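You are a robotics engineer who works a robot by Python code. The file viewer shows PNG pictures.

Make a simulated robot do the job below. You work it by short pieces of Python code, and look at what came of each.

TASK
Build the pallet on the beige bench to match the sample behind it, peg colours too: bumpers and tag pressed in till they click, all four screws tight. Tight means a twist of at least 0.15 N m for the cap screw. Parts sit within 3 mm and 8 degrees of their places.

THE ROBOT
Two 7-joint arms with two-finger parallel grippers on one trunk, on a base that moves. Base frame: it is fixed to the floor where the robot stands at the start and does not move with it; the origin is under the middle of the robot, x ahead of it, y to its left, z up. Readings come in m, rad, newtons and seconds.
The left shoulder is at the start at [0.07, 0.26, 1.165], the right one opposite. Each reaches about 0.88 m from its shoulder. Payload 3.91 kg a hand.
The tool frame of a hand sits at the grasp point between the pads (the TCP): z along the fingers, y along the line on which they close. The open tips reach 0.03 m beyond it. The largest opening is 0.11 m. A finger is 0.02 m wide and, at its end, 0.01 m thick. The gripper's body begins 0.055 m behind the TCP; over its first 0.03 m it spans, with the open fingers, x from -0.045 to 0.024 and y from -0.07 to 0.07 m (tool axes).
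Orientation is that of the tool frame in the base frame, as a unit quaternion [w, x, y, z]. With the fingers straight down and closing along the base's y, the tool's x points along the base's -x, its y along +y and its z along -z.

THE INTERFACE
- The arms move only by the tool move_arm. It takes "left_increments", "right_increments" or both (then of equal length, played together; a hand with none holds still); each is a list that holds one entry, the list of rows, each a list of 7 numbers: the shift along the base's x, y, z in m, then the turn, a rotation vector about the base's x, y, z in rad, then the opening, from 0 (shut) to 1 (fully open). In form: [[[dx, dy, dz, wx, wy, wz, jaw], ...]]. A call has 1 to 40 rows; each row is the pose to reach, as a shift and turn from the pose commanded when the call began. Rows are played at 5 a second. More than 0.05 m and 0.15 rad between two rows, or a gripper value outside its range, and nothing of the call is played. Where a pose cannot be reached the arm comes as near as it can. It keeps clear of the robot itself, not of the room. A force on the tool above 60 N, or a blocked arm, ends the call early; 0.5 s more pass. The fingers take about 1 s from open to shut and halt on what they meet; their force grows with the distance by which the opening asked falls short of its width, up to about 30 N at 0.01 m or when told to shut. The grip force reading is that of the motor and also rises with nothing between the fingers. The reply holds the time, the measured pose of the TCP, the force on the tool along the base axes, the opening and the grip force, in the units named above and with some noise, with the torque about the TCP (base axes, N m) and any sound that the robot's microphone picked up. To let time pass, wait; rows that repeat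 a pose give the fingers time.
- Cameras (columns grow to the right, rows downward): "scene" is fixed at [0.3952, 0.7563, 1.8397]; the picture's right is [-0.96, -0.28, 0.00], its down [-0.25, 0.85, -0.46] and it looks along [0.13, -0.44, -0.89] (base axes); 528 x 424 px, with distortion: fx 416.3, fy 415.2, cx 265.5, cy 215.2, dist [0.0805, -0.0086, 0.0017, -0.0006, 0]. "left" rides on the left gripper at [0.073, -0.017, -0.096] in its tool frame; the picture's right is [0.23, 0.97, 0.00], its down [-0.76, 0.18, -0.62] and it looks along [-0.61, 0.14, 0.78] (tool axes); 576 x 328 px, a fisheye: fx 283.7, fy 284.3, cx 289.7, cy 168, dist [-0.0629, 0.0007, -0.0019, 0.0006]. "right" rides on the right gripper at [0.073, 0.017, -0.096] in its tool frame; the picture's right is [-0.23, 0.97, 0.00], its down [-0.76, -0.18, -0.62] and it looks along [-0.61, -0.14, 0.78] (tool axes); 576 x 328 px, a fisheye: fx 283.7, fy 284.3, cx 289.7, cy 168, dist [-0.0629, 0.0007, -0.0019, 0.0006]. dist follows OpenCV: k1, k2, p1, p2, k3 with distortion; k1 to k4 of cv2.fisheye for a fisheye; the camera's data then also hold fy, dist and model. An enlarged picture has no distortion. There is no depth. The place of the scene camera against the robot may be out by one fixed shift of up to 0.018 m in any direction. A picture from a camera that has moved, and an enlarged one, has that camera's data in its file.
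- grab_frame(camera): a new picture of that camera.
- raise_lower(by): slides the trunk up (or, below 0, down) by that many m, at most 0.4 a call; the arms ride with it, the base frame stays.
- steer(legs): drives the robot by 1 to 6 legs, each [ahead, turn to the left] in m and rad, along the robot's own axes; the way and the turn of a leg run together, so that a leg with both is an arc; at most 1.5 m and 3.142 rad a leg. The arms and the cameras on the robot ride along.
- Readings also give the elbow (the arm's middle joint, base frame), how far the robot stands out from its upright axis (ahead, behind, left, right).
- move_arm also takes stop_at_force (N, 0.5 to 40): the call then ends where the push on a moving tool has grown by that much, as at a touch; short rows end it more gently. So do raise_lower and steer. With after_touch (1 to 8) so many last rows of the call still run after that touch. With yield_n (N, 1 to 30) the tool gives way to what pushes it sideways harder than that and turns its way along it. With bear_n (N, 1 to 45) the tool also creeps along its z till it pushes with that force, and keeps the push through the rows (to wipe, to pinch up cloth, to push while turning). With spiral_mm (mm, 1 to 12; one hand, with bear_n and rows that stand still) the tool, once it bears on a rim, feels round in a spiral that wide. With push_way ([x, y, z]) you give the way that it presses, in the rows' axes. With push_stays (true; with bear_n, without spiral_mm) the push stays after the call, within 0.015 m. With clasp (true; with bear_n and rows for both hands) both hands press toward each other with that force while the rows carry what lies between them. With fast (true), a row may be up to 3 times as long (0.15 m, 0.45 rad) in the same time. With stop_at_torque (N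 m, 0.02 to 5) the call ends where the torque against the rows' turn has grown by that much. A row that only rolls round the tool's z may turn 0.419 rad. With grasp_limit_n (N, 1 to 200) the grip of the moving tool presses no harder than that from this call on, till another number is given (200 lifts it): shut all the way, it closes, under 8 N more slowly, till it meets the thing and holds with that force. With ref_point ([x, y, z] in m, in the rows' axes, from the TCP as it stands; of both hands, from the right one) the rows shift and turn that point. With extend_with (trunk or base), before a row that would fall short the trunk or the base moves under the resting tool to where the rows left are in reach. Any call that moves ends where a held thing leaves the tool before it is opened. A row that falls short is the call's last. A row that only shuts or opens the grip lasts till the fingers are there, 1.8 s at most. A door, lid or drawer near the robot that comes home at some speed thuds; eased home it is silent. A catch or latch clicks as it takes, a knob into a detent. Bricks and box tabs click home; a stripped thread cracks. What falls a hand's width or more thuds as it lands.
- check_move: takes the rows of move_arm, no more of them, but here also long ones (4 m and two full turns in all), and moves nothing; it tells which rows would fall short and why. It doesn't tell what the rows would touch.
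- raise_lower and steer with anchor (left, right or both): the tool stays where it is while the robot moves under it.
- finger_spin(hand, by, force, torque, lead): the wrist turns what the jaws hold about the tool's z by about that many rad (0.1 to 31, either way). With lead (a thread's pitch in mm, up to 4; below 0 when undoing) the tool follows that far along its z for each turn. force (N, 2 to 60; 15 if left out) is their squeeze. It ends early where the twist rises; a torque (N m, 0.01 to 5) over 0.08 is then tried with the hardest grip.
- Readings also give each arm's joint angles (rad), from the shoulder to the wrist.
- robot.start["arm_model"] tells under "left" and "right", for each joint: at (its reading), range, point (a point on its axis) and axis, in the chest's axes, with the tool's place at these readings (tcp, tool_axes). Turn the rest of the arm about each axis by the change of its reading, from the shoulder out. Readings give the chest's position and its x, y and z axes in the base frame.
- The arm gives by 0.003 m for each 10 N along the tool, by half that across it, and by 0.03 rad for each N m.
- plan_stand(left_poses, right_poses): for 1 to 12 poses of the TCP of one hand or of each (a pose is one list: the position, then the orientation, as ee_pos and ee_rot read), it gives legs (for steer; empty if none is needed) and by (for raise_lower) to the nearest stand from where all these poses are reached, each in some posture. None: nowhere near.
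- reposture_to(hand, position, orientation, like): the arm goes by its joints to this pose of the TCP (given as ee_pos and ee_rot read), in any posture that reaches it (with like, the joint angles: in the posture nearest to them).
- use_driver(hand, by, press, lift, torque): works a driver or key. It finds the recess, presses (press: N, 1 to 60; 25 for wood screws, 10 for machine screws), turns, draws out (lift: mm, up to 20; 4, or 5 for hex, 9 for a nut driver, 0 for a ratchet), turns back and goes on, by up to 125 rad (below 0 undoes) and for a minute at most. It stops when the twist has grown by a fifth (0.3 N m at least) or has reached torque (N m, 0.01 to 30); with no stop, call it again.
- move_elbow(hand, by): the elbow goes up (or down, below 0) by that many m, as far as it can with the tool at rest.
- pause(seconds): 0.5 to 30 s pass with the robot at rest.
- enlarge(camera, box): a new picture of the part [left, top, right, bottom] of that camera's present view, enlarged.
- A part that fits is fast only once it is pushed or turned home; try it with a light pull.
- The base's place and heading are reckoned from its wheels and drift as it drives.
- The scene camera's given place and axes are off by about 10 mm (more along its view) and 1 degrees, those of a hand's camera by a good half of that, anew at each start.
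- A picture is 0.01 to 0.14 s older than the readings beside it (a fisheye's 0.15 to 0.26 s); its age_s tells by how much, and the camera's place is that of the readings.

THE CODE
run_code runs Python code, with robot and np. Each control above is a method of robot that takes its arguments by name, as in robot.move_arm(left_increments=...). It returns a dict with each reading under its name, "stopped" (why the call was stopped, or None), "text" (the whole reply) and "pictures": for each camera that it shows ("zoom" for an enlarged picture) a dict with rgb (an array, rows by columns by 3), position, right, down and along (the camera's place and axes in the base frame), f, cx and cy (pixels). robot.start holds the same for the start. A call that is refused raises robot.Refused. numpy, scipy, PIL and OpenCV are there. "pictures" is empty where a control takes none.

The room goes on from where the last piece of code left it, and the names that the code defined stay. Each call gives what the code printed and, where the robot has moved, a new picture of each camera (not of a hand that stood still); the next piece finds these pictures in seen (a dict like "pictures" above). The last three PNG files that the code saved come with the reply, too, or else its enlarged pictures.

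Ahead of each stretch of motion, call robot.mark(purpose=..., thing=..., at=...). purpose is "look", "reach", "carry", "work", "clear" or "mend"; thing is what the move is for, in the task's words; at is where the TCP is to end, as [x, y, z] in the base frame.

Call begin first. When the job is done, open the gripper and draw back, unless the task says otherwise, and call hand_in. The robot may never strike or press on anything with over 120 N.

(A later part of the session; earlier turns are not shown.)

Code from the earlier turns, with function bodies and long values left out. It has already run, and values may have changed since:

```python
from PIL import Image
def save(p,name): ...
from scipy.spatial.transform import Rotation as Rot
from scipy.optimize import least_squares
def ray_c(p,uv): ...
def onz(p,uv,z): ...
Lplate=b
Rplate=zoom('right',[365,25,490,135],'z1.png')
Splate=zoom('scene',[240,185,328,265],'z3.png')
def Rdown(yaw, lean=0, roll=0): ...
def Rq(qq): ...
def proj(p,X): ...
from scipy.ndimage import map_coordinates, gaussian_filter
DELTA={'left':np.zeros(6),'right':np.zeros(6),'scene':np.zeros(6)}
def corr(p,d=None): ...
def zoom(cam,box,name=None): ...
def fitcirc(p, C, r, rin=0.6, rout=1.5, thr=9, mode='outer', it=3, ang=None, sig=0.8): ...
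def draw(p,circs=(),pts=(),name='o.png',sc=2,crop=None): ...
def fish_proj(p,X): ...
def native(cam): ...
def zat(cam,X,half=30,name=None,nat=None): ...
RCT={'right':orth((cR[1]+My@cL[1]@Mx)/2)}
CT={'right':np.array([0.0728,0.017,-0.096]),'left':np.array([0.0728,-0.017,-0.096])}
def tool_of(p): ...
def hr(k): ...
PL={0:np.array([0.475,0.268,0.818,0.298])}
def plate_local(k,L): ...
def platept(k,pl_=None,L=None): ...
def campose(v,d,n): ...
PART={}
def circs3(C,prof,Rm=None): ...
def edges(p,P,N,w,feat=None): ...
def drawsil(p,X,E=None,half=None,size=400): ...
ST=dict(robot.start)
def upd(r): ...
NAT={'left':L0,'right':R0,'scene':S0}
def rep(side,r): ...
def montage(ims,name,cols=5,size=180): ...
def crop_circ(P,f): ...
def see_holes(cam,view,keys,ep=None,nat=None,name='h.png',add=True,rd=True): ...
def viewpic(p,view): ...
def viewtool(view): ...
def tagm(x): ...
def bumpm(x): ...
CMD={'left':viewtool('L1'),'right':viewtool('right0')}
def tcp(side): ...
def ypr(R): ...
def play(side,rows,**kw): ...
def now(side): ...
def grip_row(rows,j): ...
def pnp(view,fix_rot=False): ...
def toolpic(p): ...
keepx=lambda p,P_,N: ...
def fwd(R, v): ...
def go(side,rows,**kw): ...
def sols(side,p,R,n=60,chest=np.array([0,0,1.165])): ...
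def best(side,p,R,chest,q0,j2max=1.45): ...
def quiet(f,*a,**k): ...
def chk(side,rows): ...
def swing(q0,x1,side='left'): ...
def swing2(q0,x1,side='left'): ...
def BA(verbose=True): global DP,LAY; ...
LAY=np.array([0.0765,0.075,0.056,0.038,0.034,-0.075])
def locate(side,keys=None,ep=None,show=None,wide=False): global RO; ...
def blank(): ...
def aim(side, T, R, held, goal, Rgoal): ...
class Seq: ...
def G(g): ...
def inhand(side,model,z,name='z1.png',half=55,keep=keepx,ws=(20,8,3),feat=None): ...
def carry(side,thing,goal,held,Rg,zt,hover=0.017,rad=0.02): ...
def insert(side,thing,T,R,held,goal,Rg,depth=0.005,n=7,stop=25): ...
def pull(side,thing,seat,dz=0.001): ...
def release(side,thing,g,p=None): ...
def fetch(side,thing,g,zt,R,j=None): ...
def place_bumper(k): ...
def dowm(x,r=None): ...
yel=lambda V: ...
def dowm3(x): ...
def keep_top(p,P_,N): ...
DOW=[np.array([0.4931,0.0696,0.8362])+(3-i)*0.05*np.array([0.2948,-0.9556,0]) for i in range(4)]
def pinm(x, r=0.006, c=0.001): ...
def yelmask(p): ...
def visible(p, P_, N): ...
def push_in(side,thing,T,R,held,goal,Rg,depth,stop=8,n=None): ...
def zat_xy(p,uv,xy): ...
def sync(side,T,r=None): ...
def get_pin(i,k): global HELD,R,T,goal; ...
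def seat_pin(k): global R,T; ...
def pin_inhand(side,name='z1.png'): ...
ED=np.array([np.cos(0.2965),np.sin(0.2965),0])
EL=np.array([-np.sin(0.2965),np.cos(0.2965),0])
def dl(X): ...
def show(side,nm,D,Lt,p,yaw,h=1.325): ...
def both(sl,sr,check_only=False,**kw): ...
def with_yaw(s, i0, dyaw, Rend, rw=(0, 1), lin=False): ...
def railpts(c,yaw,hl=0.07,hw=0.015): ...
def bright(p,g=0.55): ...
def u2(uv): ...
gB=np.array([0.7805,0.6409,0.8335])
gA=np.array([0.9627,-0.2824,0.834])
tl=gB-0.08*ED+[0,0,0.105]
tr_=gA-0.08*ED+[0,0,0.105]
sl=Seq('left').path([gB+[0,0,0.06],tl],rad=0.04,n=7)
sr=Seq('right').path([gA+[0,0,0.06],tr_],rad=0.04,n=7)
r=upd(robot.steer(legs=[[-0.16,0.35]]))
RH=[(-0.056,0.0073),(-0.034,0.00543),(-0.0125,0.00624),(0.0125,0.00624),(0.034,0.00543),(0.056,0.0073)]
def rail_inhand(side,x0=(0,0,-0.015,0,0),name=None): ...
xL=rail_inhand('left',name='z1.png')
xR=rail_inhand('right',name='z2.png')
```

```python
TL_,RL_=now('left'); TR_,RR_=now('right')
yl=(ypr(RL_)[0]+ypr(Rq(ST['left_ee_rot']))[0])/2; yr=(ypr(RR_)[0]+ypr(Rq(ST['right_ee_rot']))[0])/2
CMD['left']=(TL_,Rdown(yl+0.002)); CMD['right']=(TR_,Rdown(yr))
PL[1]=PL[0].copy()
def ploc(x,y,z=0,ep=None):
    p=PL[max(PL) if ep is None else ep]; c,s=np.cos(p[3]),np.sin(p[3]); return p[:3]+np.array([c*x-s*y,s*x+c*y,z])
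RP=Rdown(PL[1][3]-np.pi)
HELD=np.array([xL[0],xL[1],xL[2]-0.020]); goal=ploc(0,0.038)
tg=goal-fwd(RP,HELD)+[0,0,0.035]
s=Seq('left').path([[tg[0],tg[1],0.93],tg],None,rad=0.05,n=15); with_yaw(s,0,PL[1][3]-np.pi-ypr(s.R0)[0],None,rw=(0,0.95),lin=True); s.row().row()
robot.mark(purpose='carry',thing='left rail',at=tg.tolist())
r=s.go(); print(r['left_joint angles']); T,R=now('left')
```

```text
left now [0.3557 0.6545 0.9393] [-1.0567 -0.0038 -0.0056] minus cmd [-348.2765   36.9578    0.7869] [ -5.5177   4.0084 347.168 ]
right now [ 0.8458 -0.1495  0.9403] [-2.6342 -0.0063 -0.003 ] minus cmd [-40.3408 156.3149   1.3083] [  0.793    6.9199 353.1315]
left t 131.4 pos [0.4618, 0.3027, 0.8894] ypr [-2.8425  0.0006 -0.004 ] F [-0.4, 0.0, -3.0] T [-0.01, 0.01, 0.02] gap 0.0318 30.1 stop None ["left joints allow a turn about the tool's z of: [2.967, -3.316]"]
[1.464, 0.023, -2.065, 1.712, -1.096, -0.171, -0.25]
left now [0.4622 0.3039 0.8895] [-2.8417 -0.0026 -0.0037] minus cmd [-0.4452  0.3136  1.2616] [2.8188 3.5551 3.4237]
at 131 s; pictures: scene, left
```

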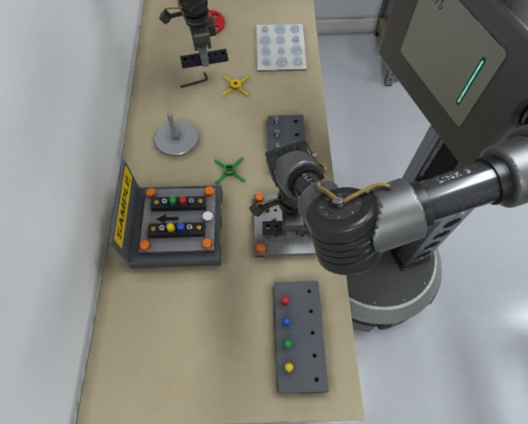

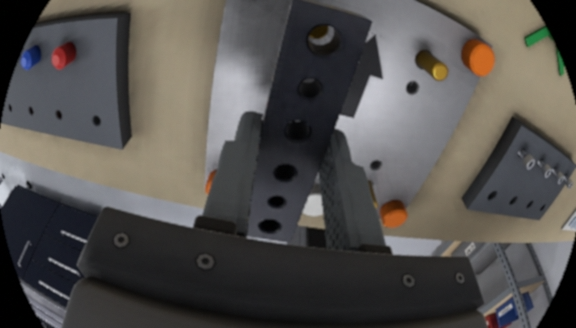

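```python
def edge_pts(P,A,B,nrm,w,n=25):
    X=A+np.linspace(0,1,n)[:,None]*(B-A); uv=proj(P,X); uv2=proj(P,X+nrm*1e-4); t=proj(P,X+(B-A)*1e-3)-uv
    N=np.c_[t[:,1],-t[:,0]]; N/=np.linalg.norm(N,axis=1)[:,None]; N*=np.sign(((uv2-uv)*N).sum(1))[:,None]
    E,ok=edges(P,uv,N,w); return E[ok]
p0_=PL[0]
def to_local(X,ep): 
    p=PL[ep]; c,s=np.cos(p[3]),np.sin(p[3]); d=np.atleast_2d(X)-p[:3]; return np.c_[c*d[:,0]+s*d[:,1],-s*d[:,0]+c*d[:,1]]
for nm,P in (('L',viewpic(Lplate,'left0')),('R',viewpic(Rplate,'right0')),('S',viewpic(Splate,'scene0'))):
    for en,(a,b,nr) in dict(far=((0.09,-0.07),(0.09,0.07),(1,0)),near=((-0.09,-0.07),(-0.09,0.07),(-1,0)),left=((-0.07,0.09),(0.07,0.09),(0,1)),right=((-0.07,-0.09),(0.07,-0.09),(0,-1))).items():
        E=edge_pts(P,ploc(*a,ep=0),ploc(*b,ep=0),ploc(*nr,ep=0)-ploc(0,0,ep=0),7)
        if len(E)>8:
            L_=to_local(np.array([onz(P,e,PL[0][2]) for e in E]),0)@np.array(nr); print(nm,en,len(E),np.round(np.percentile(L_,[25,50,75])*1e3,2))
Pw=corr(zoom('left',[340,0,510,235])); draw(Pw,[(platept(k),hr(k)) for k in ('sFR','sNR')],[ploc(0.09,-0.09),ploc(-0.09,-0.09)],name='z1.png',sc=2)
```

```text
L far 22 [90.94 91.13 91.14]
L near 25 [91.37 91.46 91.47]
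L left 24 [90. 90. 90.]
L right 25 [89.51 89.65 89.8 ]
R far 13 [91.07 91.09 91.1 ]
R near 25 [91.94 91.97 92.01]
R left 25 [89.77 89.87 89.88]
R right 21 [90.16 90.28 90.29]
S far 25 [91.49 91.51 91.54]
S left 18 [89.87 90.   90.  ]
S right 20 [89.55 89.55 89.7 ]
at 131 s; pictures: z1.png
```

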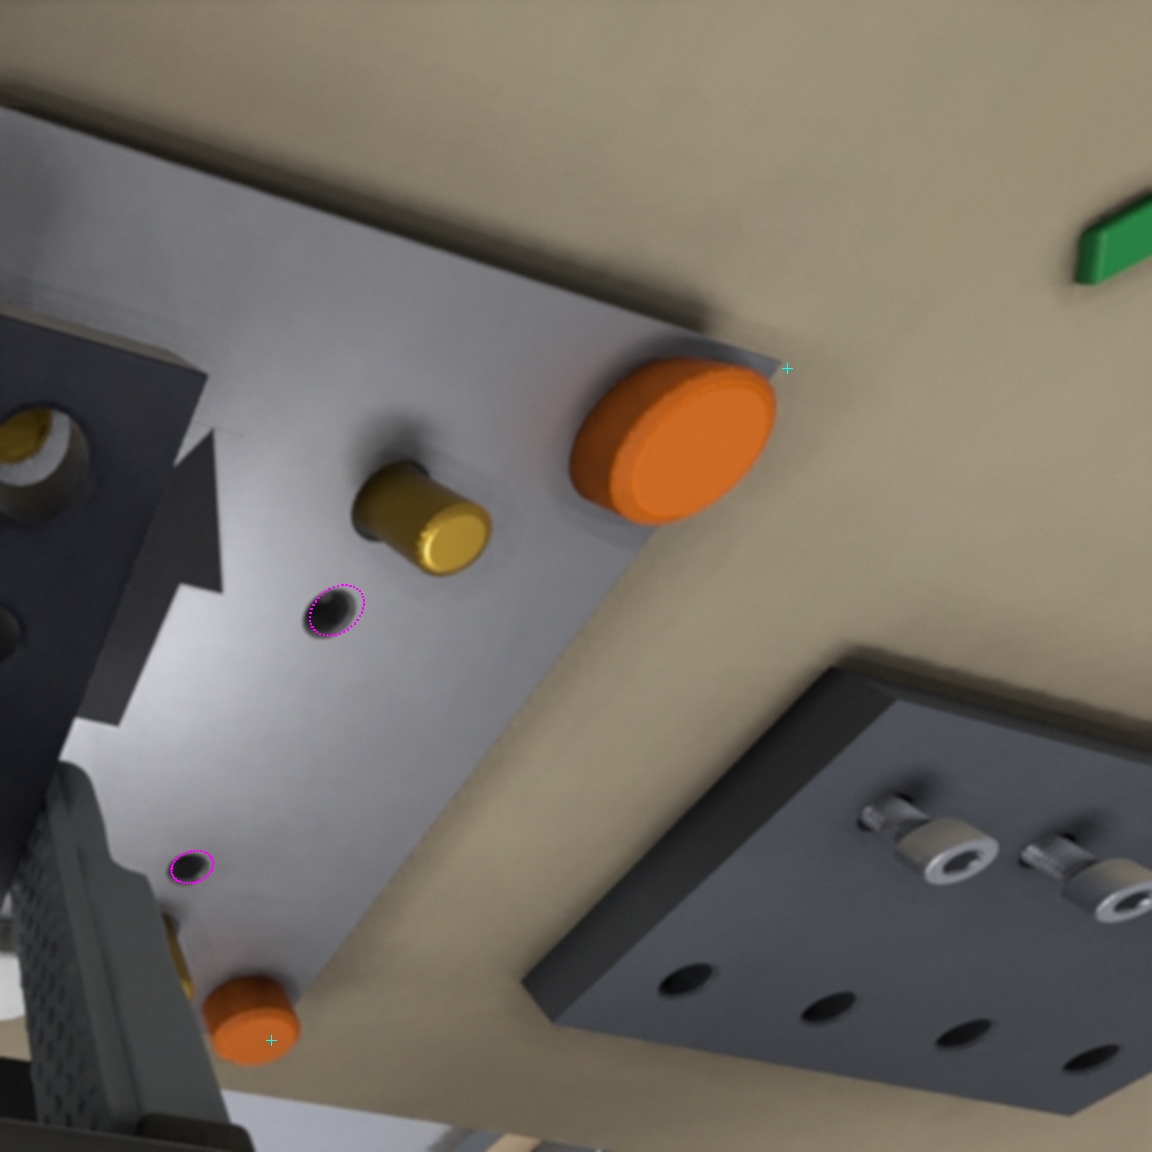

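```python
HX,HY=0.0915,0.090
RAILS={}   # side letter -> True once the rail is on
def feat(k):
    # centre (plate frame) and rim radius of a hole
    if k[0]=='r':
        a,r_=RH[int(k[2])]; return np.array([a,0.038 if k[1]=='L' else -0.038,0.020]),r_
    return plate_local(k,LAY),hr(k)
def hit_box(o,d,lo,hi,tmax):
    with np.errstate(divide='ignore',invalid='ignore'):
        t1=(np.array(lo)-o)/d; t2=(np.array(hi)-o)/d
    tn=np.minimum(t1,t2).max(1); tf=np.maximum(t1,t2).min(1); return (tn<tf)&(tf>0)&(tn<tmax)
def hidden(side,T,R,X,boxes=()):
    M=np.diag([-1,1,-1.]); Xt=(np.atleast_2d(X)-T)@R.as_matrix()@M; o=M@(CT[side]+RCT[side]@DELTA[side][:3]); d=Xt-o; g=ST[side+'_finger_gap']/2; m=0.0012
    B=[((-0.0105-m,g-m,-0.03-m),(0.0105+m,g+0.011,-0.012)),((-0.0105-m,-g-0.011,-0.03-m),(0.0105+m,-g+m,-0.012)),((-0.012-m,g-m,-0.012),(0.012+m,g+0.018,0.06)),((-0.012-m,-g-0.018,-0.012),(0.012+m,-g+m,0.06)),((-0.021,-0.068,0.052),(0.05,0.068,0.2))]+list(boxes)
    h=np.zeros(len(d),bool)
    for lo,hi in B: h|=hit_box(o,d,lo,hi,1)
    return h
def locate2(side,keys,boxes=(),show=None,edges_=True):
    nat=native(side); NAT[side]=nat; T0,R0_=tool_of(nat); v=dict(cam=side,T=T0,R=R0_); Rr=Rot.from_matrix(R0_); nc=corr(nat)
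    def pic(P0,n):
        o,R=campose(v,DELTA[side],n); d=dict(P0); d.update(position=o,right=R[:,0],down=R[:,1],along=R[:,2]); return d
    def inview(X):
        uv=fish_proj(nc,X); return (uv[:,0]>40)&(uv[:,0]<540)&(uv[:,1]>6)&(uv[:,1]<240)
    Z={}
    for k in keys:
        c,r_=feat(k); X=ploc(*c); ring=circs3(X,[(r_,0)])
        if inview(ring).mean()<0.8 or hidden(side,T0,Rr,ring,boxes).mean()>0.4: continue
        P0=zat(side,ring,20,nat=nat); Z[k]=(bright(P0,0.55) if k[0]=='r' else P0,X,r_)
    ES=[]
    if edges_:
        for ax,sg in ((0,1),(0,-1),(1,1),(1,-1)):
            for a in (-0.055,-0.018,0.019):
                t=a+np.linspace(0,0.036,10); loc=np.c_[np.full(10,sg*HX),t] if ax==0 else np.c_[t,np.full(10,sg*HY)]
                X=np.array([ploc(*l) for l in loc]); ok=inview(X)&~hidden(side,T0,Rr,X,boxes)
                if ok.sum()<5: continue
                X=X[ok]; P0=zat(side,X,14,nat=nat); P0['sm']=gaussian_filter(P0['rgb'].astype(float),(1.2,1.2,0)); ES.append((P0,X,(X[-1]-X[0])/np.linalg.norm(X[-1]-X[0]),(ax,sg)))
    n=np.zeros(6); n[:3]=NPRI[side]
    for ps,wmm in enumerate((0.003,0.001,0.0005)):
        ho=[]; eo=[]; ims=[]
        for k,(P0,X,r_) in Z.items():
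            P=pic(P0,n); sig=1.6 if k[0]=='r' else 0.9; thr=1.0 if k[0]=='r' else 3
            for rin,rout in (((0.8,1.25),(0.55,1.6)) if ps==0 else ((0.86,1.14),)):
                f=fitcirc(P,X,r_,rin,rout,thr=thr,it=1,sig=sig)
                if f and np.linalg.norm(f['C']-X)<0.006: f=fitcirc(P,f['C'],r_,0.87,1.13,thr=thr,it=2,sig=sig)
                if f and f['mad']<0.00008 and abs(f['r']/r_-1)<0.03 and len(f['pts'])>45: ho.append((k,X,ray_c(P0,f['uv']))); ims.append(crop_circ(P,f)); break
        for P0,X,t,nm in ES:
            P=pic(P0,n); uv=proj(P,X); tt=proj(P,X+t*1e-3)-uv; N=np.c_[tt[:,1],-tt[:,0]]; N/=np.linalg.norm(N,axis=1)[:,None]
            w=max(4,wmm*P['f']/((X.mean(0)-P['position'])@P['along'])); E,ok=edges(P,uv,N,w)
            if ok.sum()>=4: eo.append((X[0],t,np.array([ray_c(P0,e) for e in E[ok]]),nm))
        def f_(n,parts=False):
            o,R=campose(v,DELTA[side],n); r1=[np.zeros(0)]; r2=[np.zeros(0)]
            for k,X,d in ho: c=(X-o)@R; r1.append((c/np.linalg.norm(c)-d)/(0.0004 if k[0]!='r' else 0.0008))
            for A,t,D,nm in eo: m=np.cross(A-o,t); m/=np.linalg.norm(m); r2.append(D@(m@R)/0.0015)
            r3=(n-np.r_[NPRI[side],0,0,0])/np.r_[[0.003]*3,0.0025,0.0025,0.01]
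            return (np.concatenate(r1),r2[1:]) if parts else np.concatenate(r1+r2+[r3])
        s=least_squares(f_,n,x_scale=1e-3,loss='soft_l1' if ps==0 else 'cauchy',f_scale=1.0); n=s.x
    r1,r2=f_(n,True); T=T0+n[:3]; R=Rot.from_rotvec(n[3:])*Rr
    print(side,'holes',[h[0] for h in ho],'res',np.round(np.abs(r1).max(),2) if len(r1) else None,'edges',[(e[3],round(float(np.median(r)),1)) for e,r in zip(eo,r2)])
    print('  true',T,ypr(R),'n',n*1e3,'sd',np.sqrt(np.diag(np.linalg.pinv(s.jac.T@s.jac)))*1e3,'true-cmd',(T-CMD[side][0])*1e3)
    if show and ims: montage(ims,show)
    LASTV[side]=(v,n); return T,R
def lastpic(P0):
    v,n=LASTV[P0['cam']]; o,R=campose(v,DELTA[P0['cam']],n); d=dict(P0); d.update(position=o,right=R[:,0],down=R[:,1],along=R[:,2]); return d
NPRI={'left':np.zeros(3),'right':np.zeros(3)}; LASTV={}
def railbox(x): return [((x[0]-0.071,-0.0175,x[2]-0.021),(x[0]+0.071,0.0175,x[2]+0.001))]
T,R=locate2('left',['sFR','sNR','sFL','sNL'],railbox(xL),show='z1.png')
xL=rail_inhand('left',xL)
def rail_err(T,R,x,y):
    Rm=Rot.from_euler('ZY',x[3:5]); out=[]
    for a in (-0.056,0.056):
        X=T+fwd(R,x[:3]+Rm.apply([a,0,-0.020])); l=to_local(X,max(PL))[0]; out.append([l[0]-np.sign(l[0])*0.056,l[1]-y,X[2]-PL[max(PL)][2]])
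    print('rail holes off (far, near)',np.array(out)*1e3); return np.array(out)
rail_err(T,R,xL,0.038)
P=lastpic(zat('left',platept('dFL')+[0,0,0.03],30,nat=NAT['left'])); P2=lastpic(zat('left',platept('dFR')+[0,0,0.015],30,nat=NAT['left']))
montage([drawsil(bright(P),circs3(platept('dFL')+[0,0,0.0235],[(0.0059,-0.001)]),size=400),drawsil(P2,dowm3(platept('dFR')+[0,0,0.0235]),size=400)],'z2.png',2,400)
```

```text
left holes ['sFR', 'sNR'] res 2.59 edges [((0, 1), 0.3), ((1, 1), 0.1), ((1, 1), 0.0), ((1, 1), -0.0), ((1, -1), -0.1), ((1, -1), -0.0), ((1, -1), -0.2)]
  true [0.4638 0.304  0.8898] [-2.8464 -0.003  -0.0009] n [ 1.6105  0.1097  0.2296 -2.826  -0.4081 -4.7416] sd [0.2019 0.2684 0.2447 2.7128 1.9467 1.2896] true-cmd [1.1653 0.4233 1.4911]
left rail [ -0.1375  -0.0173 -14.3756   2.8226   4.3472] n [(-0.034, np.float64(5.45), np.float64(0.015)), (-0.0125, np.float64(6.25), np.float64(0.029)), (0.0125, np.float64(6.23), np.float64(0.017)), (0.034, np.float64(5.42), np.float64(0.026)), (0.056, np.float64(7.29), np.float64(0.029))] rms 0.3041156316124283 sd [0.1295 0.0443 0.2096 0.8818 2.4616]
rail holes off (far, near) [[ 1.233   0.1794 36.5426]
 [ 1.2332  0.0116 36.3924]]
at 131 s; pictures: z1.png, z2.png
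```

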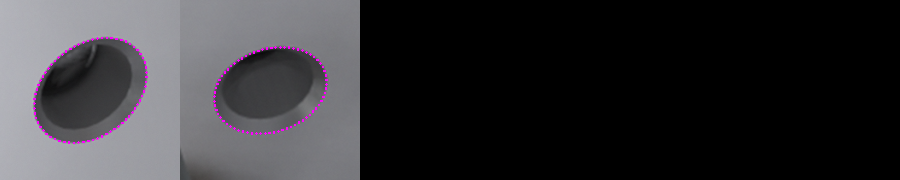

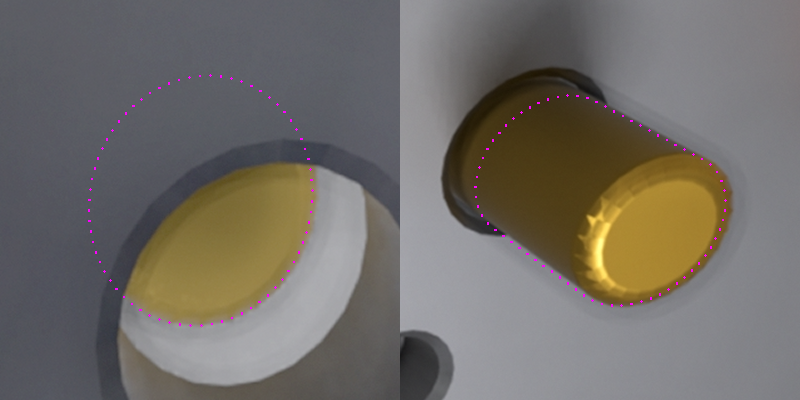

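```python
def rail_move(side,e,zb,dyaw=True):
    m=e.mean(0); d=ploc(-m[0],-m[1],zb-m[2])-ploc(0,0,0); yw=-(e[0,1]-e[1,1])/0.112
    if (e[0,0]!=e[0,0]): raise ValueError
    p,Rc=CMD[side]; return p+d, Rot.from_euler('z',yw if dyaw else 0)*Rc
NPRI['left']=np.array([0.0016,0.0001,0.0002])
e=rail_err(T,R,xL,0.038); tg,Rc=rail_move('left',e,0.026)
robot.mark(purpose='carry',thing='left rail',at=tg.tolist())
r=Seq('left').path([tg],Rc,n=2).row().row().go()
T,R=locate2('left',['sFR','sNR'],railbox(xL)); e=rail_err(T,R,xL,0.038)
P=lastpic(zat('left',platept('dFL')+[0,0,0.03],30,nat=NAT['left']))
Image.fromarray(drawsil(bright(P),circs3(platept('dFL')+[0,0,0.0235],[(0.0059,-0.001)]),size=400)).save('z2.png')
```

```text
rail holes off (far, near) [[ 1.233   0.1794 36.5426]
 [ 1.2332  0.0116 36.3924]]
left t 132.2 pos [0.4609, 0.3023, 0.8792] ypr [-2.8504 -0.0054 -0.0048] F [0.8, 0.4, -2.4] T [0.02, 0.01, -0.04] gap 0.0318 30.0 stop None ["left joints allow a turn about the tool's z of: [2.967, -3.316]"]
left holes ['sFR', 'sNR'] res 2.82 edges [((0, 1), 0.3), ((1, 1), -0.0), ((1, 1), 0.2), ((1, 1), -0.2), ((1, -1), -0.0), ((1, -1), -0.2), ((1, -1), -0.0)]
  true [0.4625 0.3035 0.8795] [-2.8546 -0.0046 -0.001 ] n [ 1.027  -0.869  -0.498  -2.4648  0.7508 -3.5275] sd [0.1761 0.2088 0.2028 2.2974 1.9339 1.1818] true-cmd [0.9417 0.3353 1.6875]
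rail holes off (far, near) [[-0.296  -0.3931 26.1808]
 [-0.2935  0.3585 26.2117]]
at 132 s; pictures: scene, left, z2.png
```

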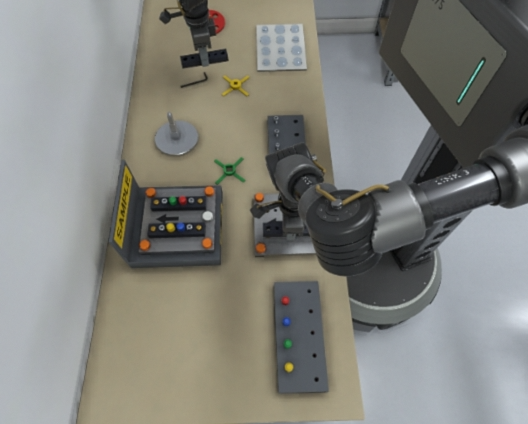

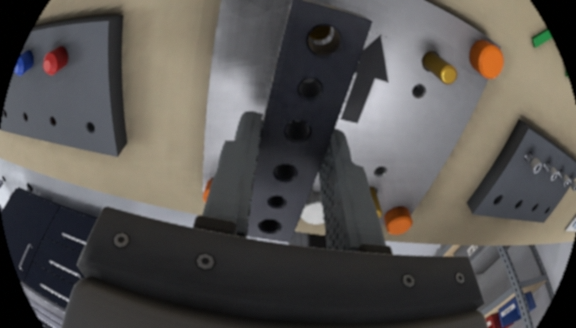

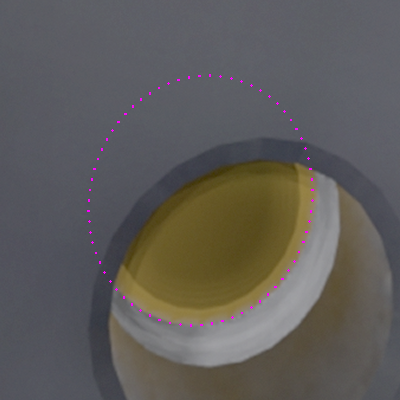

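```python
def lower_rail(side,thing,e,yw,stop=10):
    p,Rc=CMD[side]; m=e.mean(0); tg=p+ploc(-m[0],-m[1],-m[2])-ploc(0,0,0); Rc=Rot.from_euler('z',yw)*Rc
    robot.mark(purpose='work',thing=thing,at=tg.tolist())
    s=Seq(side).row([tg[0],tg[1],p[2]-0.0005],Rc); end=tg[2]-0.005; n=8
    for i in range(1,n+1): s.row([tg[0],tg[1],p[2]-0.0005+(end-p[2]+0.0005)*i/n])
    return s.go(stop_at_force=stop)
r=lower_rail('left','left rail',e,0.002)
T,R=locate2('left',['sFR','sNR'],railbox(xL)); xL2=rail_inhand('left',xL); e=rail_err(T,R,xL2,0.038); blank()
```

```text
left t 134.7 pos [0.4616, 0.3026, 0.8521] ypr [-2.8504 -0.0054 -0.0048] F [-1.1, 0.7, -2.3] T [0.02, 0.01, 0.01] gap 0.0318 30.5 stop stopped in row 9 (left hand): the force on the tool changed by as much as was asked; the commanded pose now lies on the row's line, as far along as the tool got ["left joints allow a turn about the tool's z of: [2.793, -3.491]", "stopped in row 9 (left hand): the force on the tool changed by as much as was asked; the commanded pose now lies on the row's line, as far along as the tool got"]
left holes ['sFR', 'sNR'] res 3.7 edges [((0, 1), 0.3), ((1, 1), 0.1), ((1, 1), 0.1), ((1, 1), -0.0), ((1, -1), -0.1), ((1, -1), 0.1), ((1, -1), -0.2)]
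  true [0.4625 0.3033 0.8538] [-2.8541 -0.003  -0.0033] n [ 1.0058 -0.5943 -0.5889  0.1733  0.1758 -4.3734] sd [0.1324 0.1317 0.159  1.6747 1.6614 1.1234] true-cmd [0.7258 0.0224 7.1698]
left rail [ -0.1398  -0.0196 -14.3496   2.3595   4.4828] n [(-0.034, np.float64(5.46), np.float64(0.022)), (-0.0125, np.float64(6.25), np.float64(0.026)), (0.0125, np.float64(6.22), np.float64(0.017)), (0.034, np.float64(5.41), np.float64(0.023)), (0.056, np.float64(7.31), np.float64(0.028))] rms 0.4209355953704025 sd [0.1295 0.0443 0.2095 0.882  2.46  ]
rail holes off (far, near) [[-0.2374 -0.5263  0.5922]
 [-0.2348  0.2171  0.4249]]
at 135 s; pictures: scene, left, none.png
```

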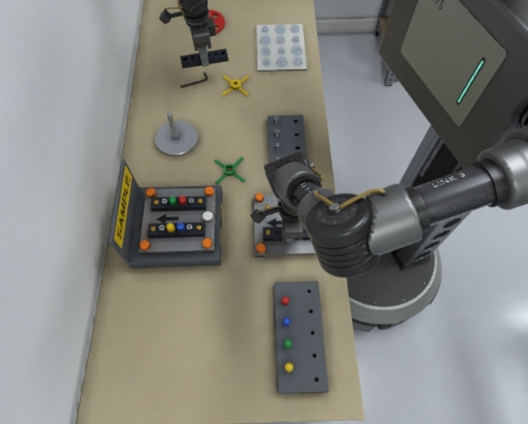

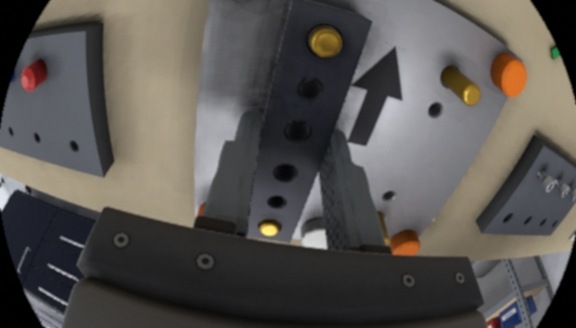

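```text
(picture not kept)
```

```python
p,Rc=CMD['left']; CMD['left']=(np.array([p[0],p[1],T[2]-0.0017]),Rc)
tg=CMD['left'][0]+ploc(0.0003,0.0002,-0.0012)-ploc(0,0,0)
robot.mark(purpose='work',thing='left rail',at=tg.tolist())
r=Seq('left').row(tg,Rot.from_euler('z',0.005)*Rc).row().row().go()
T,R=locate2('left',['sFR','sNR'],railbox(xL),show='z1.png'); e=rail_err(T,R,xL2,0.038)
P=zat('left',ploc(0.045,0.038,0.02),45,nat=NAT['left']); save(bright(P,0.5),'z2.png')
```

```text
left t 136.2 pos [0.4611, 0.3023, 0.8536] ypr [-2.8425 -0.0037 -0.0026] F [1.5, -0.9, 2.8] T [0.08, -0.06, -0.05] gap 0.0318 30.3 stop None ["left joints allow a turn about the tool's z of: [2.793, -3.491]"]
left holes ['sFR', 'sNR'] res 2.46 edges [((0, 1), 0.3), ((1, 1), -0.0), ((1, 1), 0.1), ((1, 1), -0.0), ((1, -1), -0.0), ((1, -1), 0.1), ((1, -1), -0.1)]
  true [0.4625 0.3032 0.8535] [-2.8463 -0.0054 -0.0022] n [ 1.2997  1.0302 -0.1815  0.6543 -0.2739 -3.5748] sd [0.1148 0.1123 0.1382 1.5041 1.6237 1.0874] true-cmd [ 0.4213 -0.2966  2.6464]
rail holes off (far, near) [[-0.4029 -0.145   0.2057]
 [-0.4027 -0.2693  0.3036]]
at 136 s; pictures: scene, z1.png, z2.png
```

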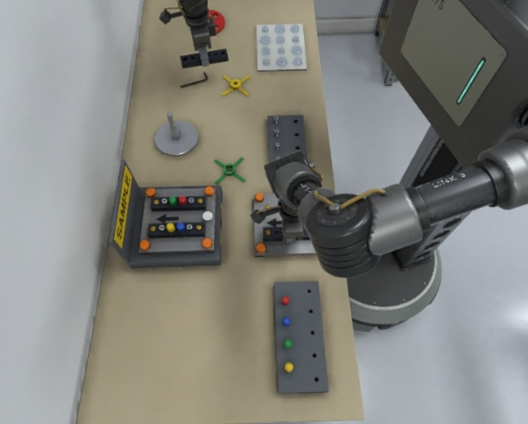

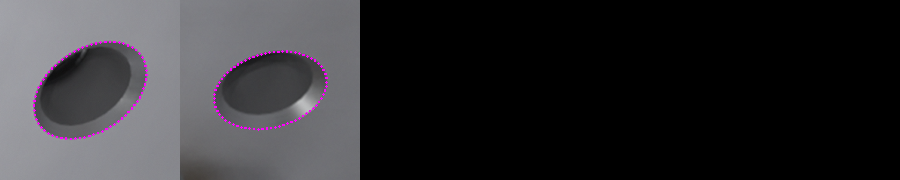

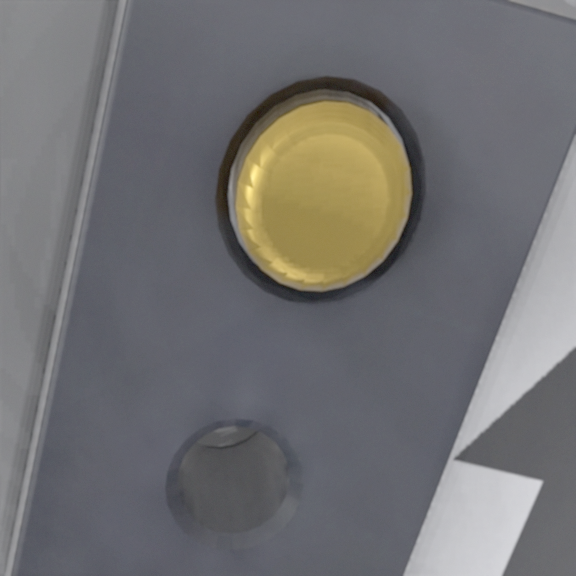

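```python
release('left','left rail',0.046,CMD['left'][0]+[0,0,0.0008])
PEG={k:np.array([*PART[k][:2],0.8198]) for k in ('red','blue','green','yellow')}
HELDR=np.array([xR[0],xR[1],xR[2]-0.020]); goal=ploc(0,-0.038)
RPr=Rdown(PL[1][3]-np.pi-xR[3])
tgr=goal-fwd(RPr,HELDR)+[0,0,0.030]-np.array([0.001,0.0003,0])
tl=PEG['yellow']+[0,0,0.075]
sl=Seq('left').arc(tl,0.905,RP,G(0.034),rad=0.025,n=15,jw=(0.3,1))
sr=Seq('right').path([[tgr[0],tgr[1],0.92],tgr],RPr,rad=0.04,n=20).row().row()
robot.mark(purpose='carry',thing='right rail',at=tgr.tolist())
r=both(sl,sr)
NPRI['right']=np.array([0.0012,0,0])
RK=['rL%d'%i for i in (1,2,3,4)]
T,R=locate2('right',RK,railbox(xR),show='z1.png'); xR=rail_inhand('right',xR); e=rail_err(T,R,xR,-0.038)
P=lastpic(zat('right',platept('dFR')+[0,0,0.03],30,nat=NAT['right']))
Image.fromarray(drawsil(bright(P),circs3(platept('dFR')+[0,0,0.0235],[(0.0059,-0.001)]),size=400)).save('z2.png')
```

```text
left t 137.6 pos [0.4612, 0.3024, 0.8537] ypr [-2.8425 -0.0037 -0.0026] F [0.2, 0.7, 0.1] T [-0.01, -0.03, -0.02] gap 0.0459 0.0 stop None ["left joints allow a turn about the tool's z of: [2.793, -3.491]"]
left t 142.8 pos [0.3844, 0.6222, 0.8968] ypr [-2.8425 -0.0059 -0.0009] F [1.2, 0.0, -0.1] T [0.01, -0.02, -0.01] gap 0.0341 0.0 stop None ["left joints allow a turn about the tool's z of: [2.094, -4.363]", "right joints allow a turn about the tool's z of: [2.443, -3.665]"]
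[1.545, 0.595, -2.162, 1.414, -0.972, 0.07, -1.08]
right t 142.8 pos [0.4841, 0.2308, 0.8831] ypr [-2.8405 -0.0053 -0.0049] F [-0.4, -1.0, -1.7] T [0.04, 0.01, 0.02] gap 0.032 30.4 stop None ["left joints allow a turn about the tool's z of: [2.094, -4.363]", "right joints allow a turn about the tool's z of: [2.443, -3.665]"]
[1.384, 0.04, -1.972, 1.766, -1.196, -0.258, 0.496]
right holes ['rL2'] res 5.82 edges [((0, 1), 0.1), ((1, 1), 0.0), ((1, 1), 0.0), ((1, 1), -0.0), ((1, -1), -0.0), ((1, -1), 0.0), ((1, -1), -0.1)]
  true [0.4852 0.232  0.8855] [-2.8439 -0.0062 -0.0038] n [ 0.3904  0.8315  1.7853 -0.5918 -0.2817 -7.0988] sd [0.2344 0.2646 0.2626 2.6473 1.9835 1.4575] true-cmd [-0.0739  1.0084  1.8508]
right rail [  1.3481  -0.0612 -14.7561  -3.9504   6.0626] n [(-0.056, np.float64(7.35), np.float64(0.047)), (-0.034, np.float64(5.45), np.float64(0.018)), (-0.0125, np.float64(6.26), np.float64(0.033)), (0.0125, np.float64(6.24), np.float64(0.026)), (0.034, np.float64(5.43), np.float64(0.023)), (0.056, np.float64(7.31), np.float64(0.029))] rms 0.48202707984109194 sd [0.0644 0.0293 0.1247 0.6303 1.8997]
rail holes off (far, near) [[-0.8992  0.9631 31.8548]
 [-0.8988  1.2702 31.8696]]
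at 143 s; pictures: scene, right, left, z1.png, z2.png
```

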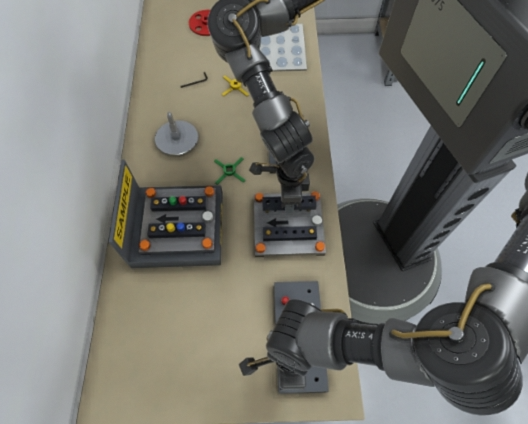

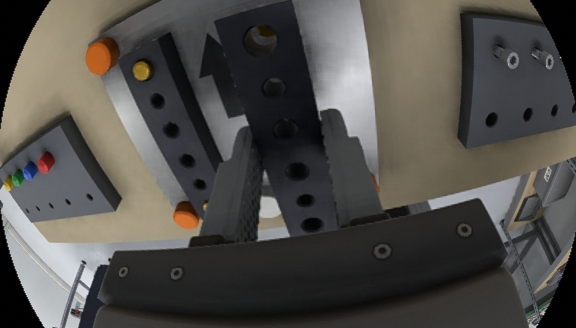

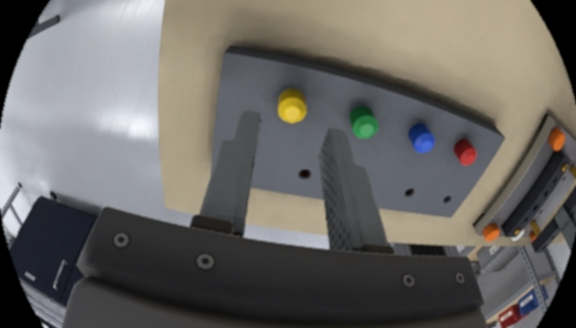

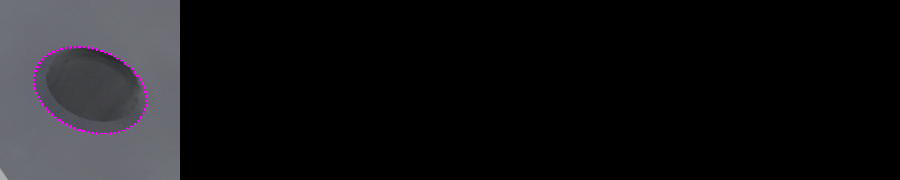

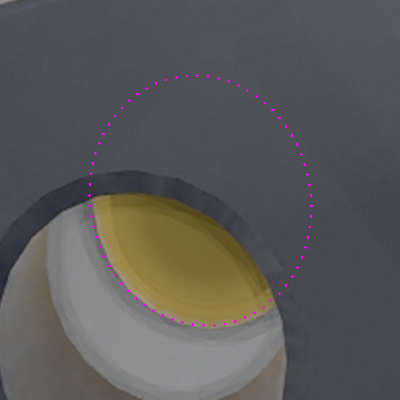

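```python
def lower_rail(side,thing,e,yw,stop=10):
    p,Rc=CMD[side]; m=e.mean(0); tg=p+ploc(-m[0],-m[1],-m[2])-ploc(0,0,0); Rc=Rot.from_euler('z',yw)*Rc
    robot.mark(purpose='work',thing=thing,at=tg.tolist())
    s=Seq(side).row([tg[0],tg[1],p[2]-0.002],Rc); end=tg[2]-0.003; n=8
    for i in range(1,n+1): s.row([tg[0],tg[1],p[2]-0.002+(end-p[2]+0.002)*i/n])
    return s.row().go(stop_at_force=stop)
r=lower_rail('right','right rail',e,0.0,stop=14)
T,R=locate2('right',RK,railbox(xR),show='z1.png'); xR2=rail_inhand('right',xR); e=rail_err(T,R,xR2,-0.038)
```

```text
right t 145.5 pos [0.4857, 0.2303, 0.8543] ypr [-2.8386 -0.0053 -0.0049] F [0.1, -0.2, 1.8] T [-0.09, 0.11, 0.01] gap 0.032 29.5 stop stopped in row 10 (right hand): the force on the tool changed by as much as was asked; the commanded pose now lies on the row's line, as far along as the tool got ["right joints allow a turn about the tool's z of: [2.618, -3.665]", "stopped in row 10 (right hand): the force on the tool changed by as much as was asked; the commanded pose now lies on the row's line, as far along as the tool got"]
right holes [] res None edges [((0, 1), 0.0), ((1, 1), 0.0), ((1, 1), 0.1), ((1, 1), 0.0), ((1, -1), 0.0), ((1, -1), -0.1), ((1, -1), 0.0)]
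  true [0.4868 0.2316 0.8543] [-2.843  -0.0055 -0.0037] n [ 1.0074  0.1523  1.1114  0.0006  0.2396 -5.7533] sd [0.1533 0.1823 0.2428 2.4319 1.8096 1.2916] true-cmd [0.2681 1.4279 5.4522]
right rail [  1.3599  -0.0671 -14.76    -3.373    7.0453] n [(-0.056, np.float64(7.32), np.float64(0.04)), (-0.034, np.float64(5.45), np.float64(0.021)), (-0.0125, np.float64(6.25), np.float64(0.046)), (0.0125, np.float64(6.23), np.float64(0.017)), (0.034, np.float64(5.43), np.float64(0.022)), (0.056, np.float64(7.32), np.float64(0.03))] rms 0.3718280653699514 sd [0.0645 0.0293 0.1249 0.6308 1.8998]
rail holes off (far, near) [[0.4805 0.2277 0.6819]
 [0.4807 0.378  0.5112]]
at 146 s; pictures: scene, right, 797_zoom.png, 798_zoom.png, 799_zoom.png
```

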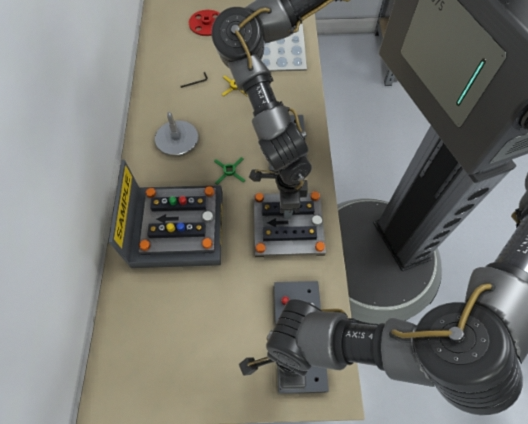

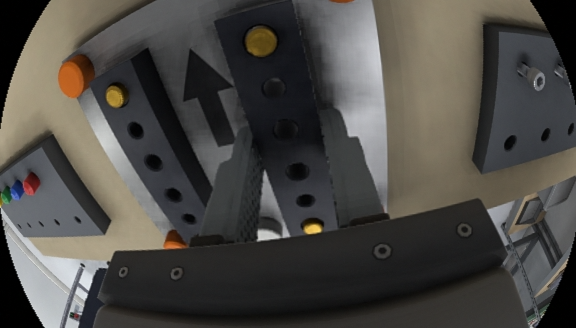

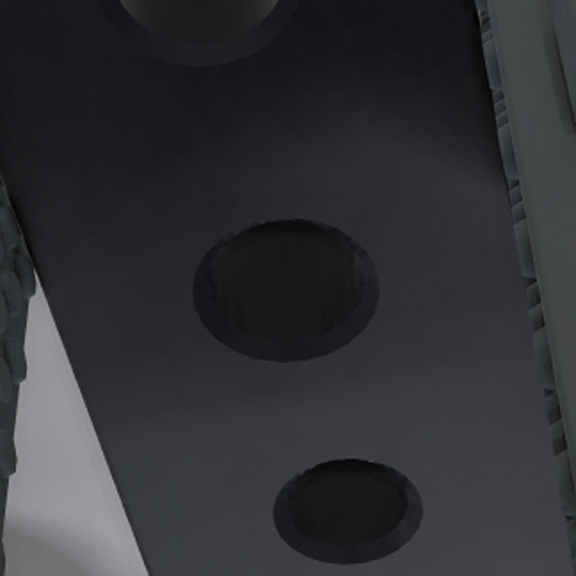

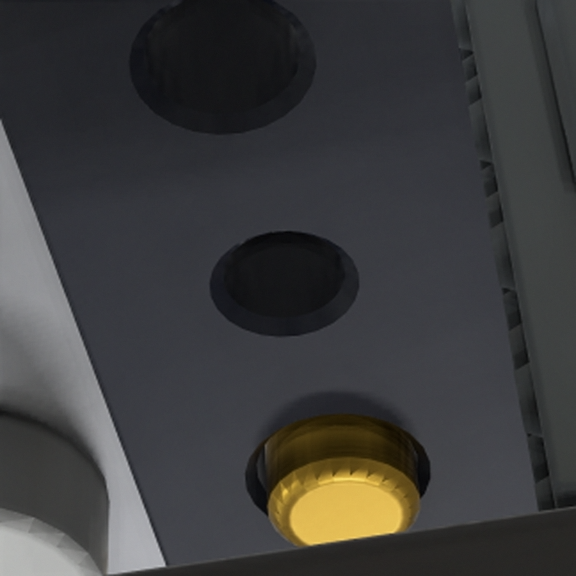

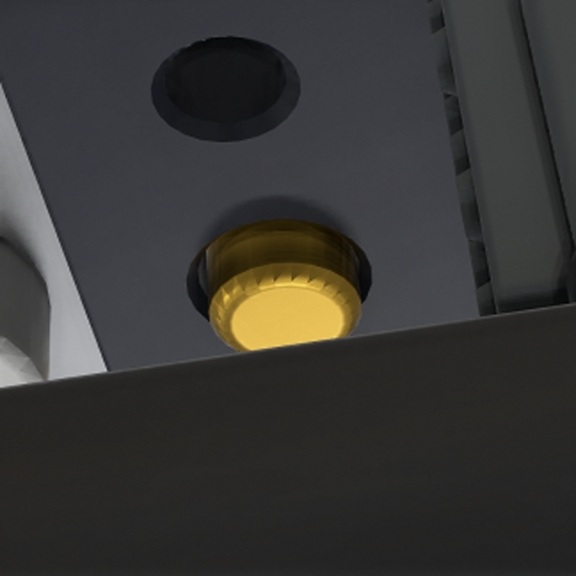

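```python
OFFS={'right':np.array([0.0001,0.0012,0.0018]),'left':np.array([0.0009,0.0002,0.0016])}   # true (plate frame) minus commanded
p,Rc=CMD['right']; CMD['right']=(np.array([p[0],p[1],T[2]-0.0018-0.0012]),Rc)
release('right','right rail',0.046)
SCR=[np.array([0.550,0.0868,0.837])+(3-i)*0.05*np.array([0.2925,-0.9563,0]) for i in range(4)]
hv=SCR[3]+[0,0,0.042]-OFFS['right']
robot.mark(purpose='reach',thing='cap screw',at=(hv-[0,0,0.0165]).tolist())
r=Seq('right').arc(hv,0.895,RPr,G(0.028),rad=0.02,jw=(0.3,1)).row().row().go()
T,R=now('right'); nat_=NAT['right']
Ps=[zat('right',SCR[i]-[0,0,0.006],30,nat=nat_) for i in (3,2,1)]
Image.fromarray(np.hstack([p['rgb'] for p in Ps[:2]])).save('z1.png')
```

```text
right t 146.3 pos [0.4859, 0.2307, 0.8541] ypr [-2.8386 -0.0053 -0.0049] F [-0.2, 0.8, -0.7] T [0.01, 0.02, -0.02] gap 0.0458 0.0 stop None ["right joints allow a turn about the tool's z of: [2.618, -3.665]"]
right t 148.4 pos [0.5483, 0.0865, 0.8786] ypr [-2.8405 -0.0031 -0.0065] F [0.2, -0.3, -0.3] T [-0.01, 0.01, 0.0] gap 0.0291 0.1 stop None ["right joints allow a turn about the tool's z of: [2.618, -3.491]"]
right now [0.5503 0.0849 0.879 ] [-2.8383 -0.002  -0.0044] minus cmd [ 0.4323 -0.669   1.8245] [3.6438 3.26   2.8587]
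at 148 s; pictures: scene, right, z1.png
```

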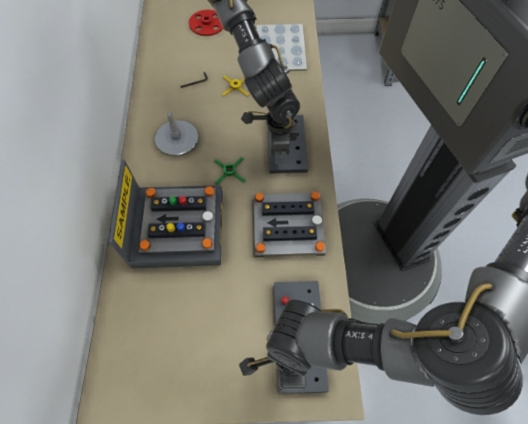

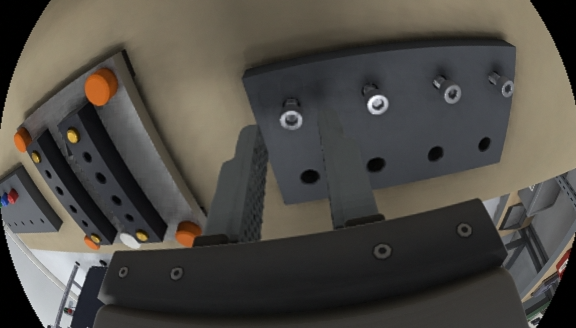

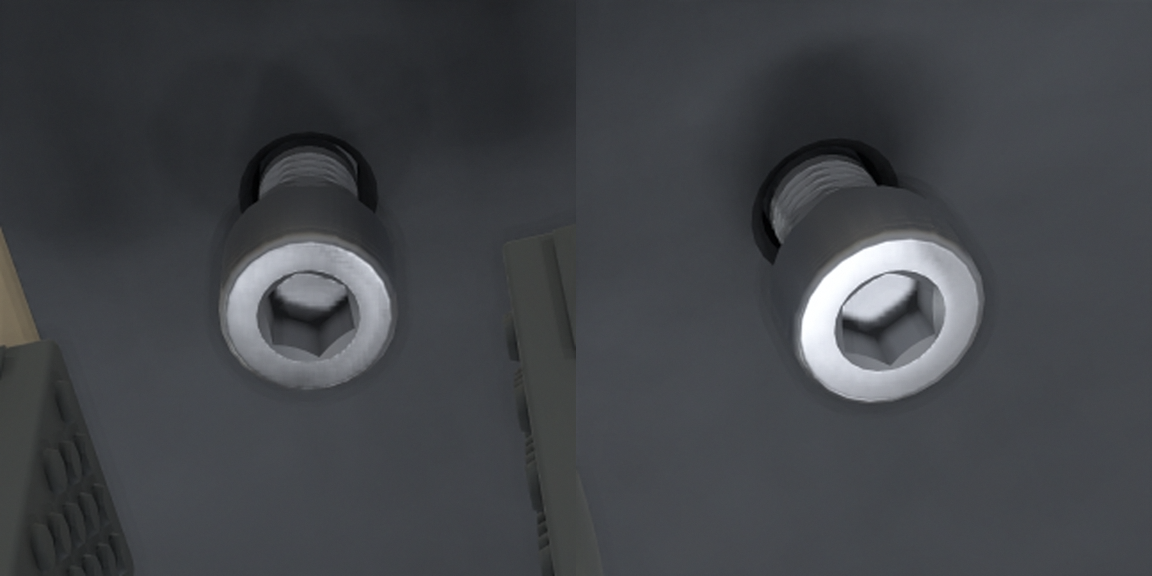

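```python
def head_fit(P,X,rin=0.0038,rout=0.006):
    f=fitcirc(P,X,rin,0.6,1.35,thr=8,mode='outer',it=1)
    f=fitcirc(P,f['C'],rin,0.75,1.22,thr=8,mode='outer',it=3); return f
Ps=[corr(zat('right',SCR[i]-[0,0,0.004],24,nat=nat_)) for i in (3,2,1,0)]
o=Ps[0]['position']; ims=[]; Cs=[]
for P,i in zip(Ps,(3,2,1,0)):
    V=gaussian_filter(P['rgb'].astype(float).mean(-1),2); m=V>(V.max()+np.median(V))/2*0.9
    ys,xs=np.nonzero(m); X=onz(P,((xs.min()+xs.max())/2,(ys.min()+ys.max())/2),0.837)
    f=head_fit(P,X); g=fitcirc(P,f['C'],0.006,0.85,1.12,thr=8,mode='max'); Cs.append(f['C'])
    print(i,f['C'],round(f['r']*1e3,3),round(f['mad']*1e3,3),g['C'],round(g['r']*1e3,3),round(g['mad']*1e3,3))
    ims.append(np.array(draw(P,[(f['C'],f['r']),(g['C'],g['r'])],name=None,sc=1)))
Cs=np.array(Cs); print(np.linalg.norm(np.diff(Cs,axis=0),axis=1)*1e3)
Hs=[]
for i in (3,2,1,0):
    X=np.array([*DOW[i][:2],0.817]); P=bright(corr(zat('right',X,24,nat=nat_)))
    f=fitcirc(P,X,0.0075,0.5,1.5,thr=4,mode='outer',it=1); f=fitcirc(P,f['C'],0.0075,0.8,1.2,thr=4,mode='outer'); Hs.append(f['C']); print('hole',f['C'],round(f['r']*1e3,2),round(f['mad']*1e3,3))
print(np.linalg.norm(np.diff(Hs,axis=0),axis=1)*1e3,o)
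montage(ims,'z1.png',4,300)
```

```text
3 [0.5517 0.0849 0.837 ] 4.178 0.376 [0.5512 0.0851 0.837 ] 5.99 0.027
2 [0.5659 0.0373 0.837 ] 4.048 0.335 [0.566  0.0377 0.837 ] 6.025 0.024
1 [ 0.581  -0.0055  0.837 ] 3.896 0.468 [ 0.5814 -0.0067  0.837 ] 5.43 0.232
0 [ 0.5982 -0.0646  0.837 ] 5.074 0.146 [ 0.5985 -0.065   0.837 ] 6.008 0.121
[49.6497 45.4403 61.5564]
hole [0.4939 0.0672 0.817 ] 7.72 0.018
hole [0.5088 0.0196 0.817 ] 7.72 0.026
hole [ 0.5236 -0.0281  0.817 ] 7.72 0.037
hole [ 0.5386 -0.0758  0.817 ] 7.72 0.037
[49.9067 49.961  49.9512] [0.6279 0.091  0.9755]
at 148 s; pictures: z1.png
```

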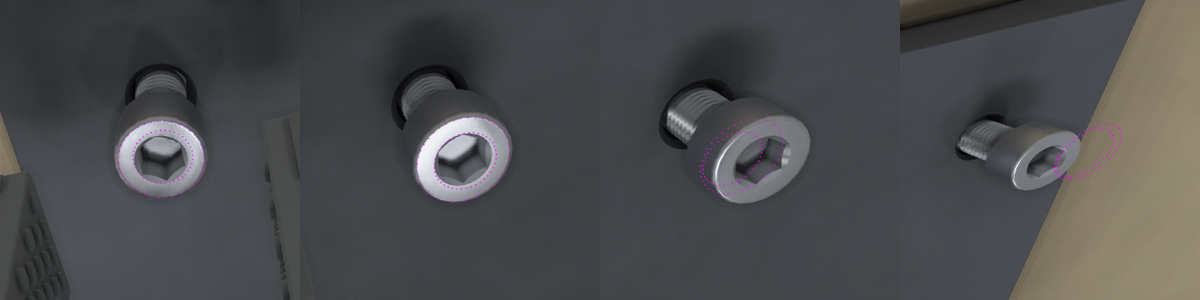

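```python
def ring(P,X,r=0.006):
    f=fitcirc(P,X,r,0.8,1.25,thr=6,mode='max',it=2); return fitcirc(P,f['C'],r,0.88,1.1,thr=6,mode='max',it=2)
for z in (0.837,0.836):
    Cs=[];ims=[]
    for P,H in zip(Ps,Hs):
        X=onz(P,proj(P,np.array([H[0]+0.06*0.9544,H[1]+0.06*0.2985,0.8365]))[0],z); g=ring(P,X); Cs.append(g['C']); print(g['C'],round(g['r']*1e3,3),round(g['mad']*1e3,3),(g['C']-H)[:2]@np.array([[0.9544,-0.2985],[0.2985,0.9544]])*1e3); ims.append(crop_circ(P,g))
    print(z,np.linalg.norm(np.diff(Cs,axis=0),axis=1)*1e3)
montage(ims,'z1.png',4,250)
```

```text
[0.5512 0.0851 0.837 ] 5.989 0.027 [60.0161 -0.0619]
[0.566  0.0377 0.837 ] 6.026 0.023 [60.0309  0.212 ]
[ 0.5811 -0.0096  0.837 ] 6.425 0.028 [60.3555  0.5073]
[ 0.5959 -0.0572  0.837 ] 6.437 0.044 [60.2974  0.6839]
0.837 [49.6329 49.6663 49.7746]
[0.5507 0.085  0.836 ] 6.032 0.028 [59.4789  0.0625]
[0.5656 0.0373 0.836 ] 6.07 0.023 [59.4902 -0.0214]
[ 0.5808 -0.0104  0.836 ] 6.47 0.029 [59.8163 -0.0864]
[ 0.5957 -0.0582  0.836 ] 6.486 0.041 [59.7589 -0.2645]
0.836 [49.9906 50.0266 50.1293]
at 148 s; pictures: z1.png
```

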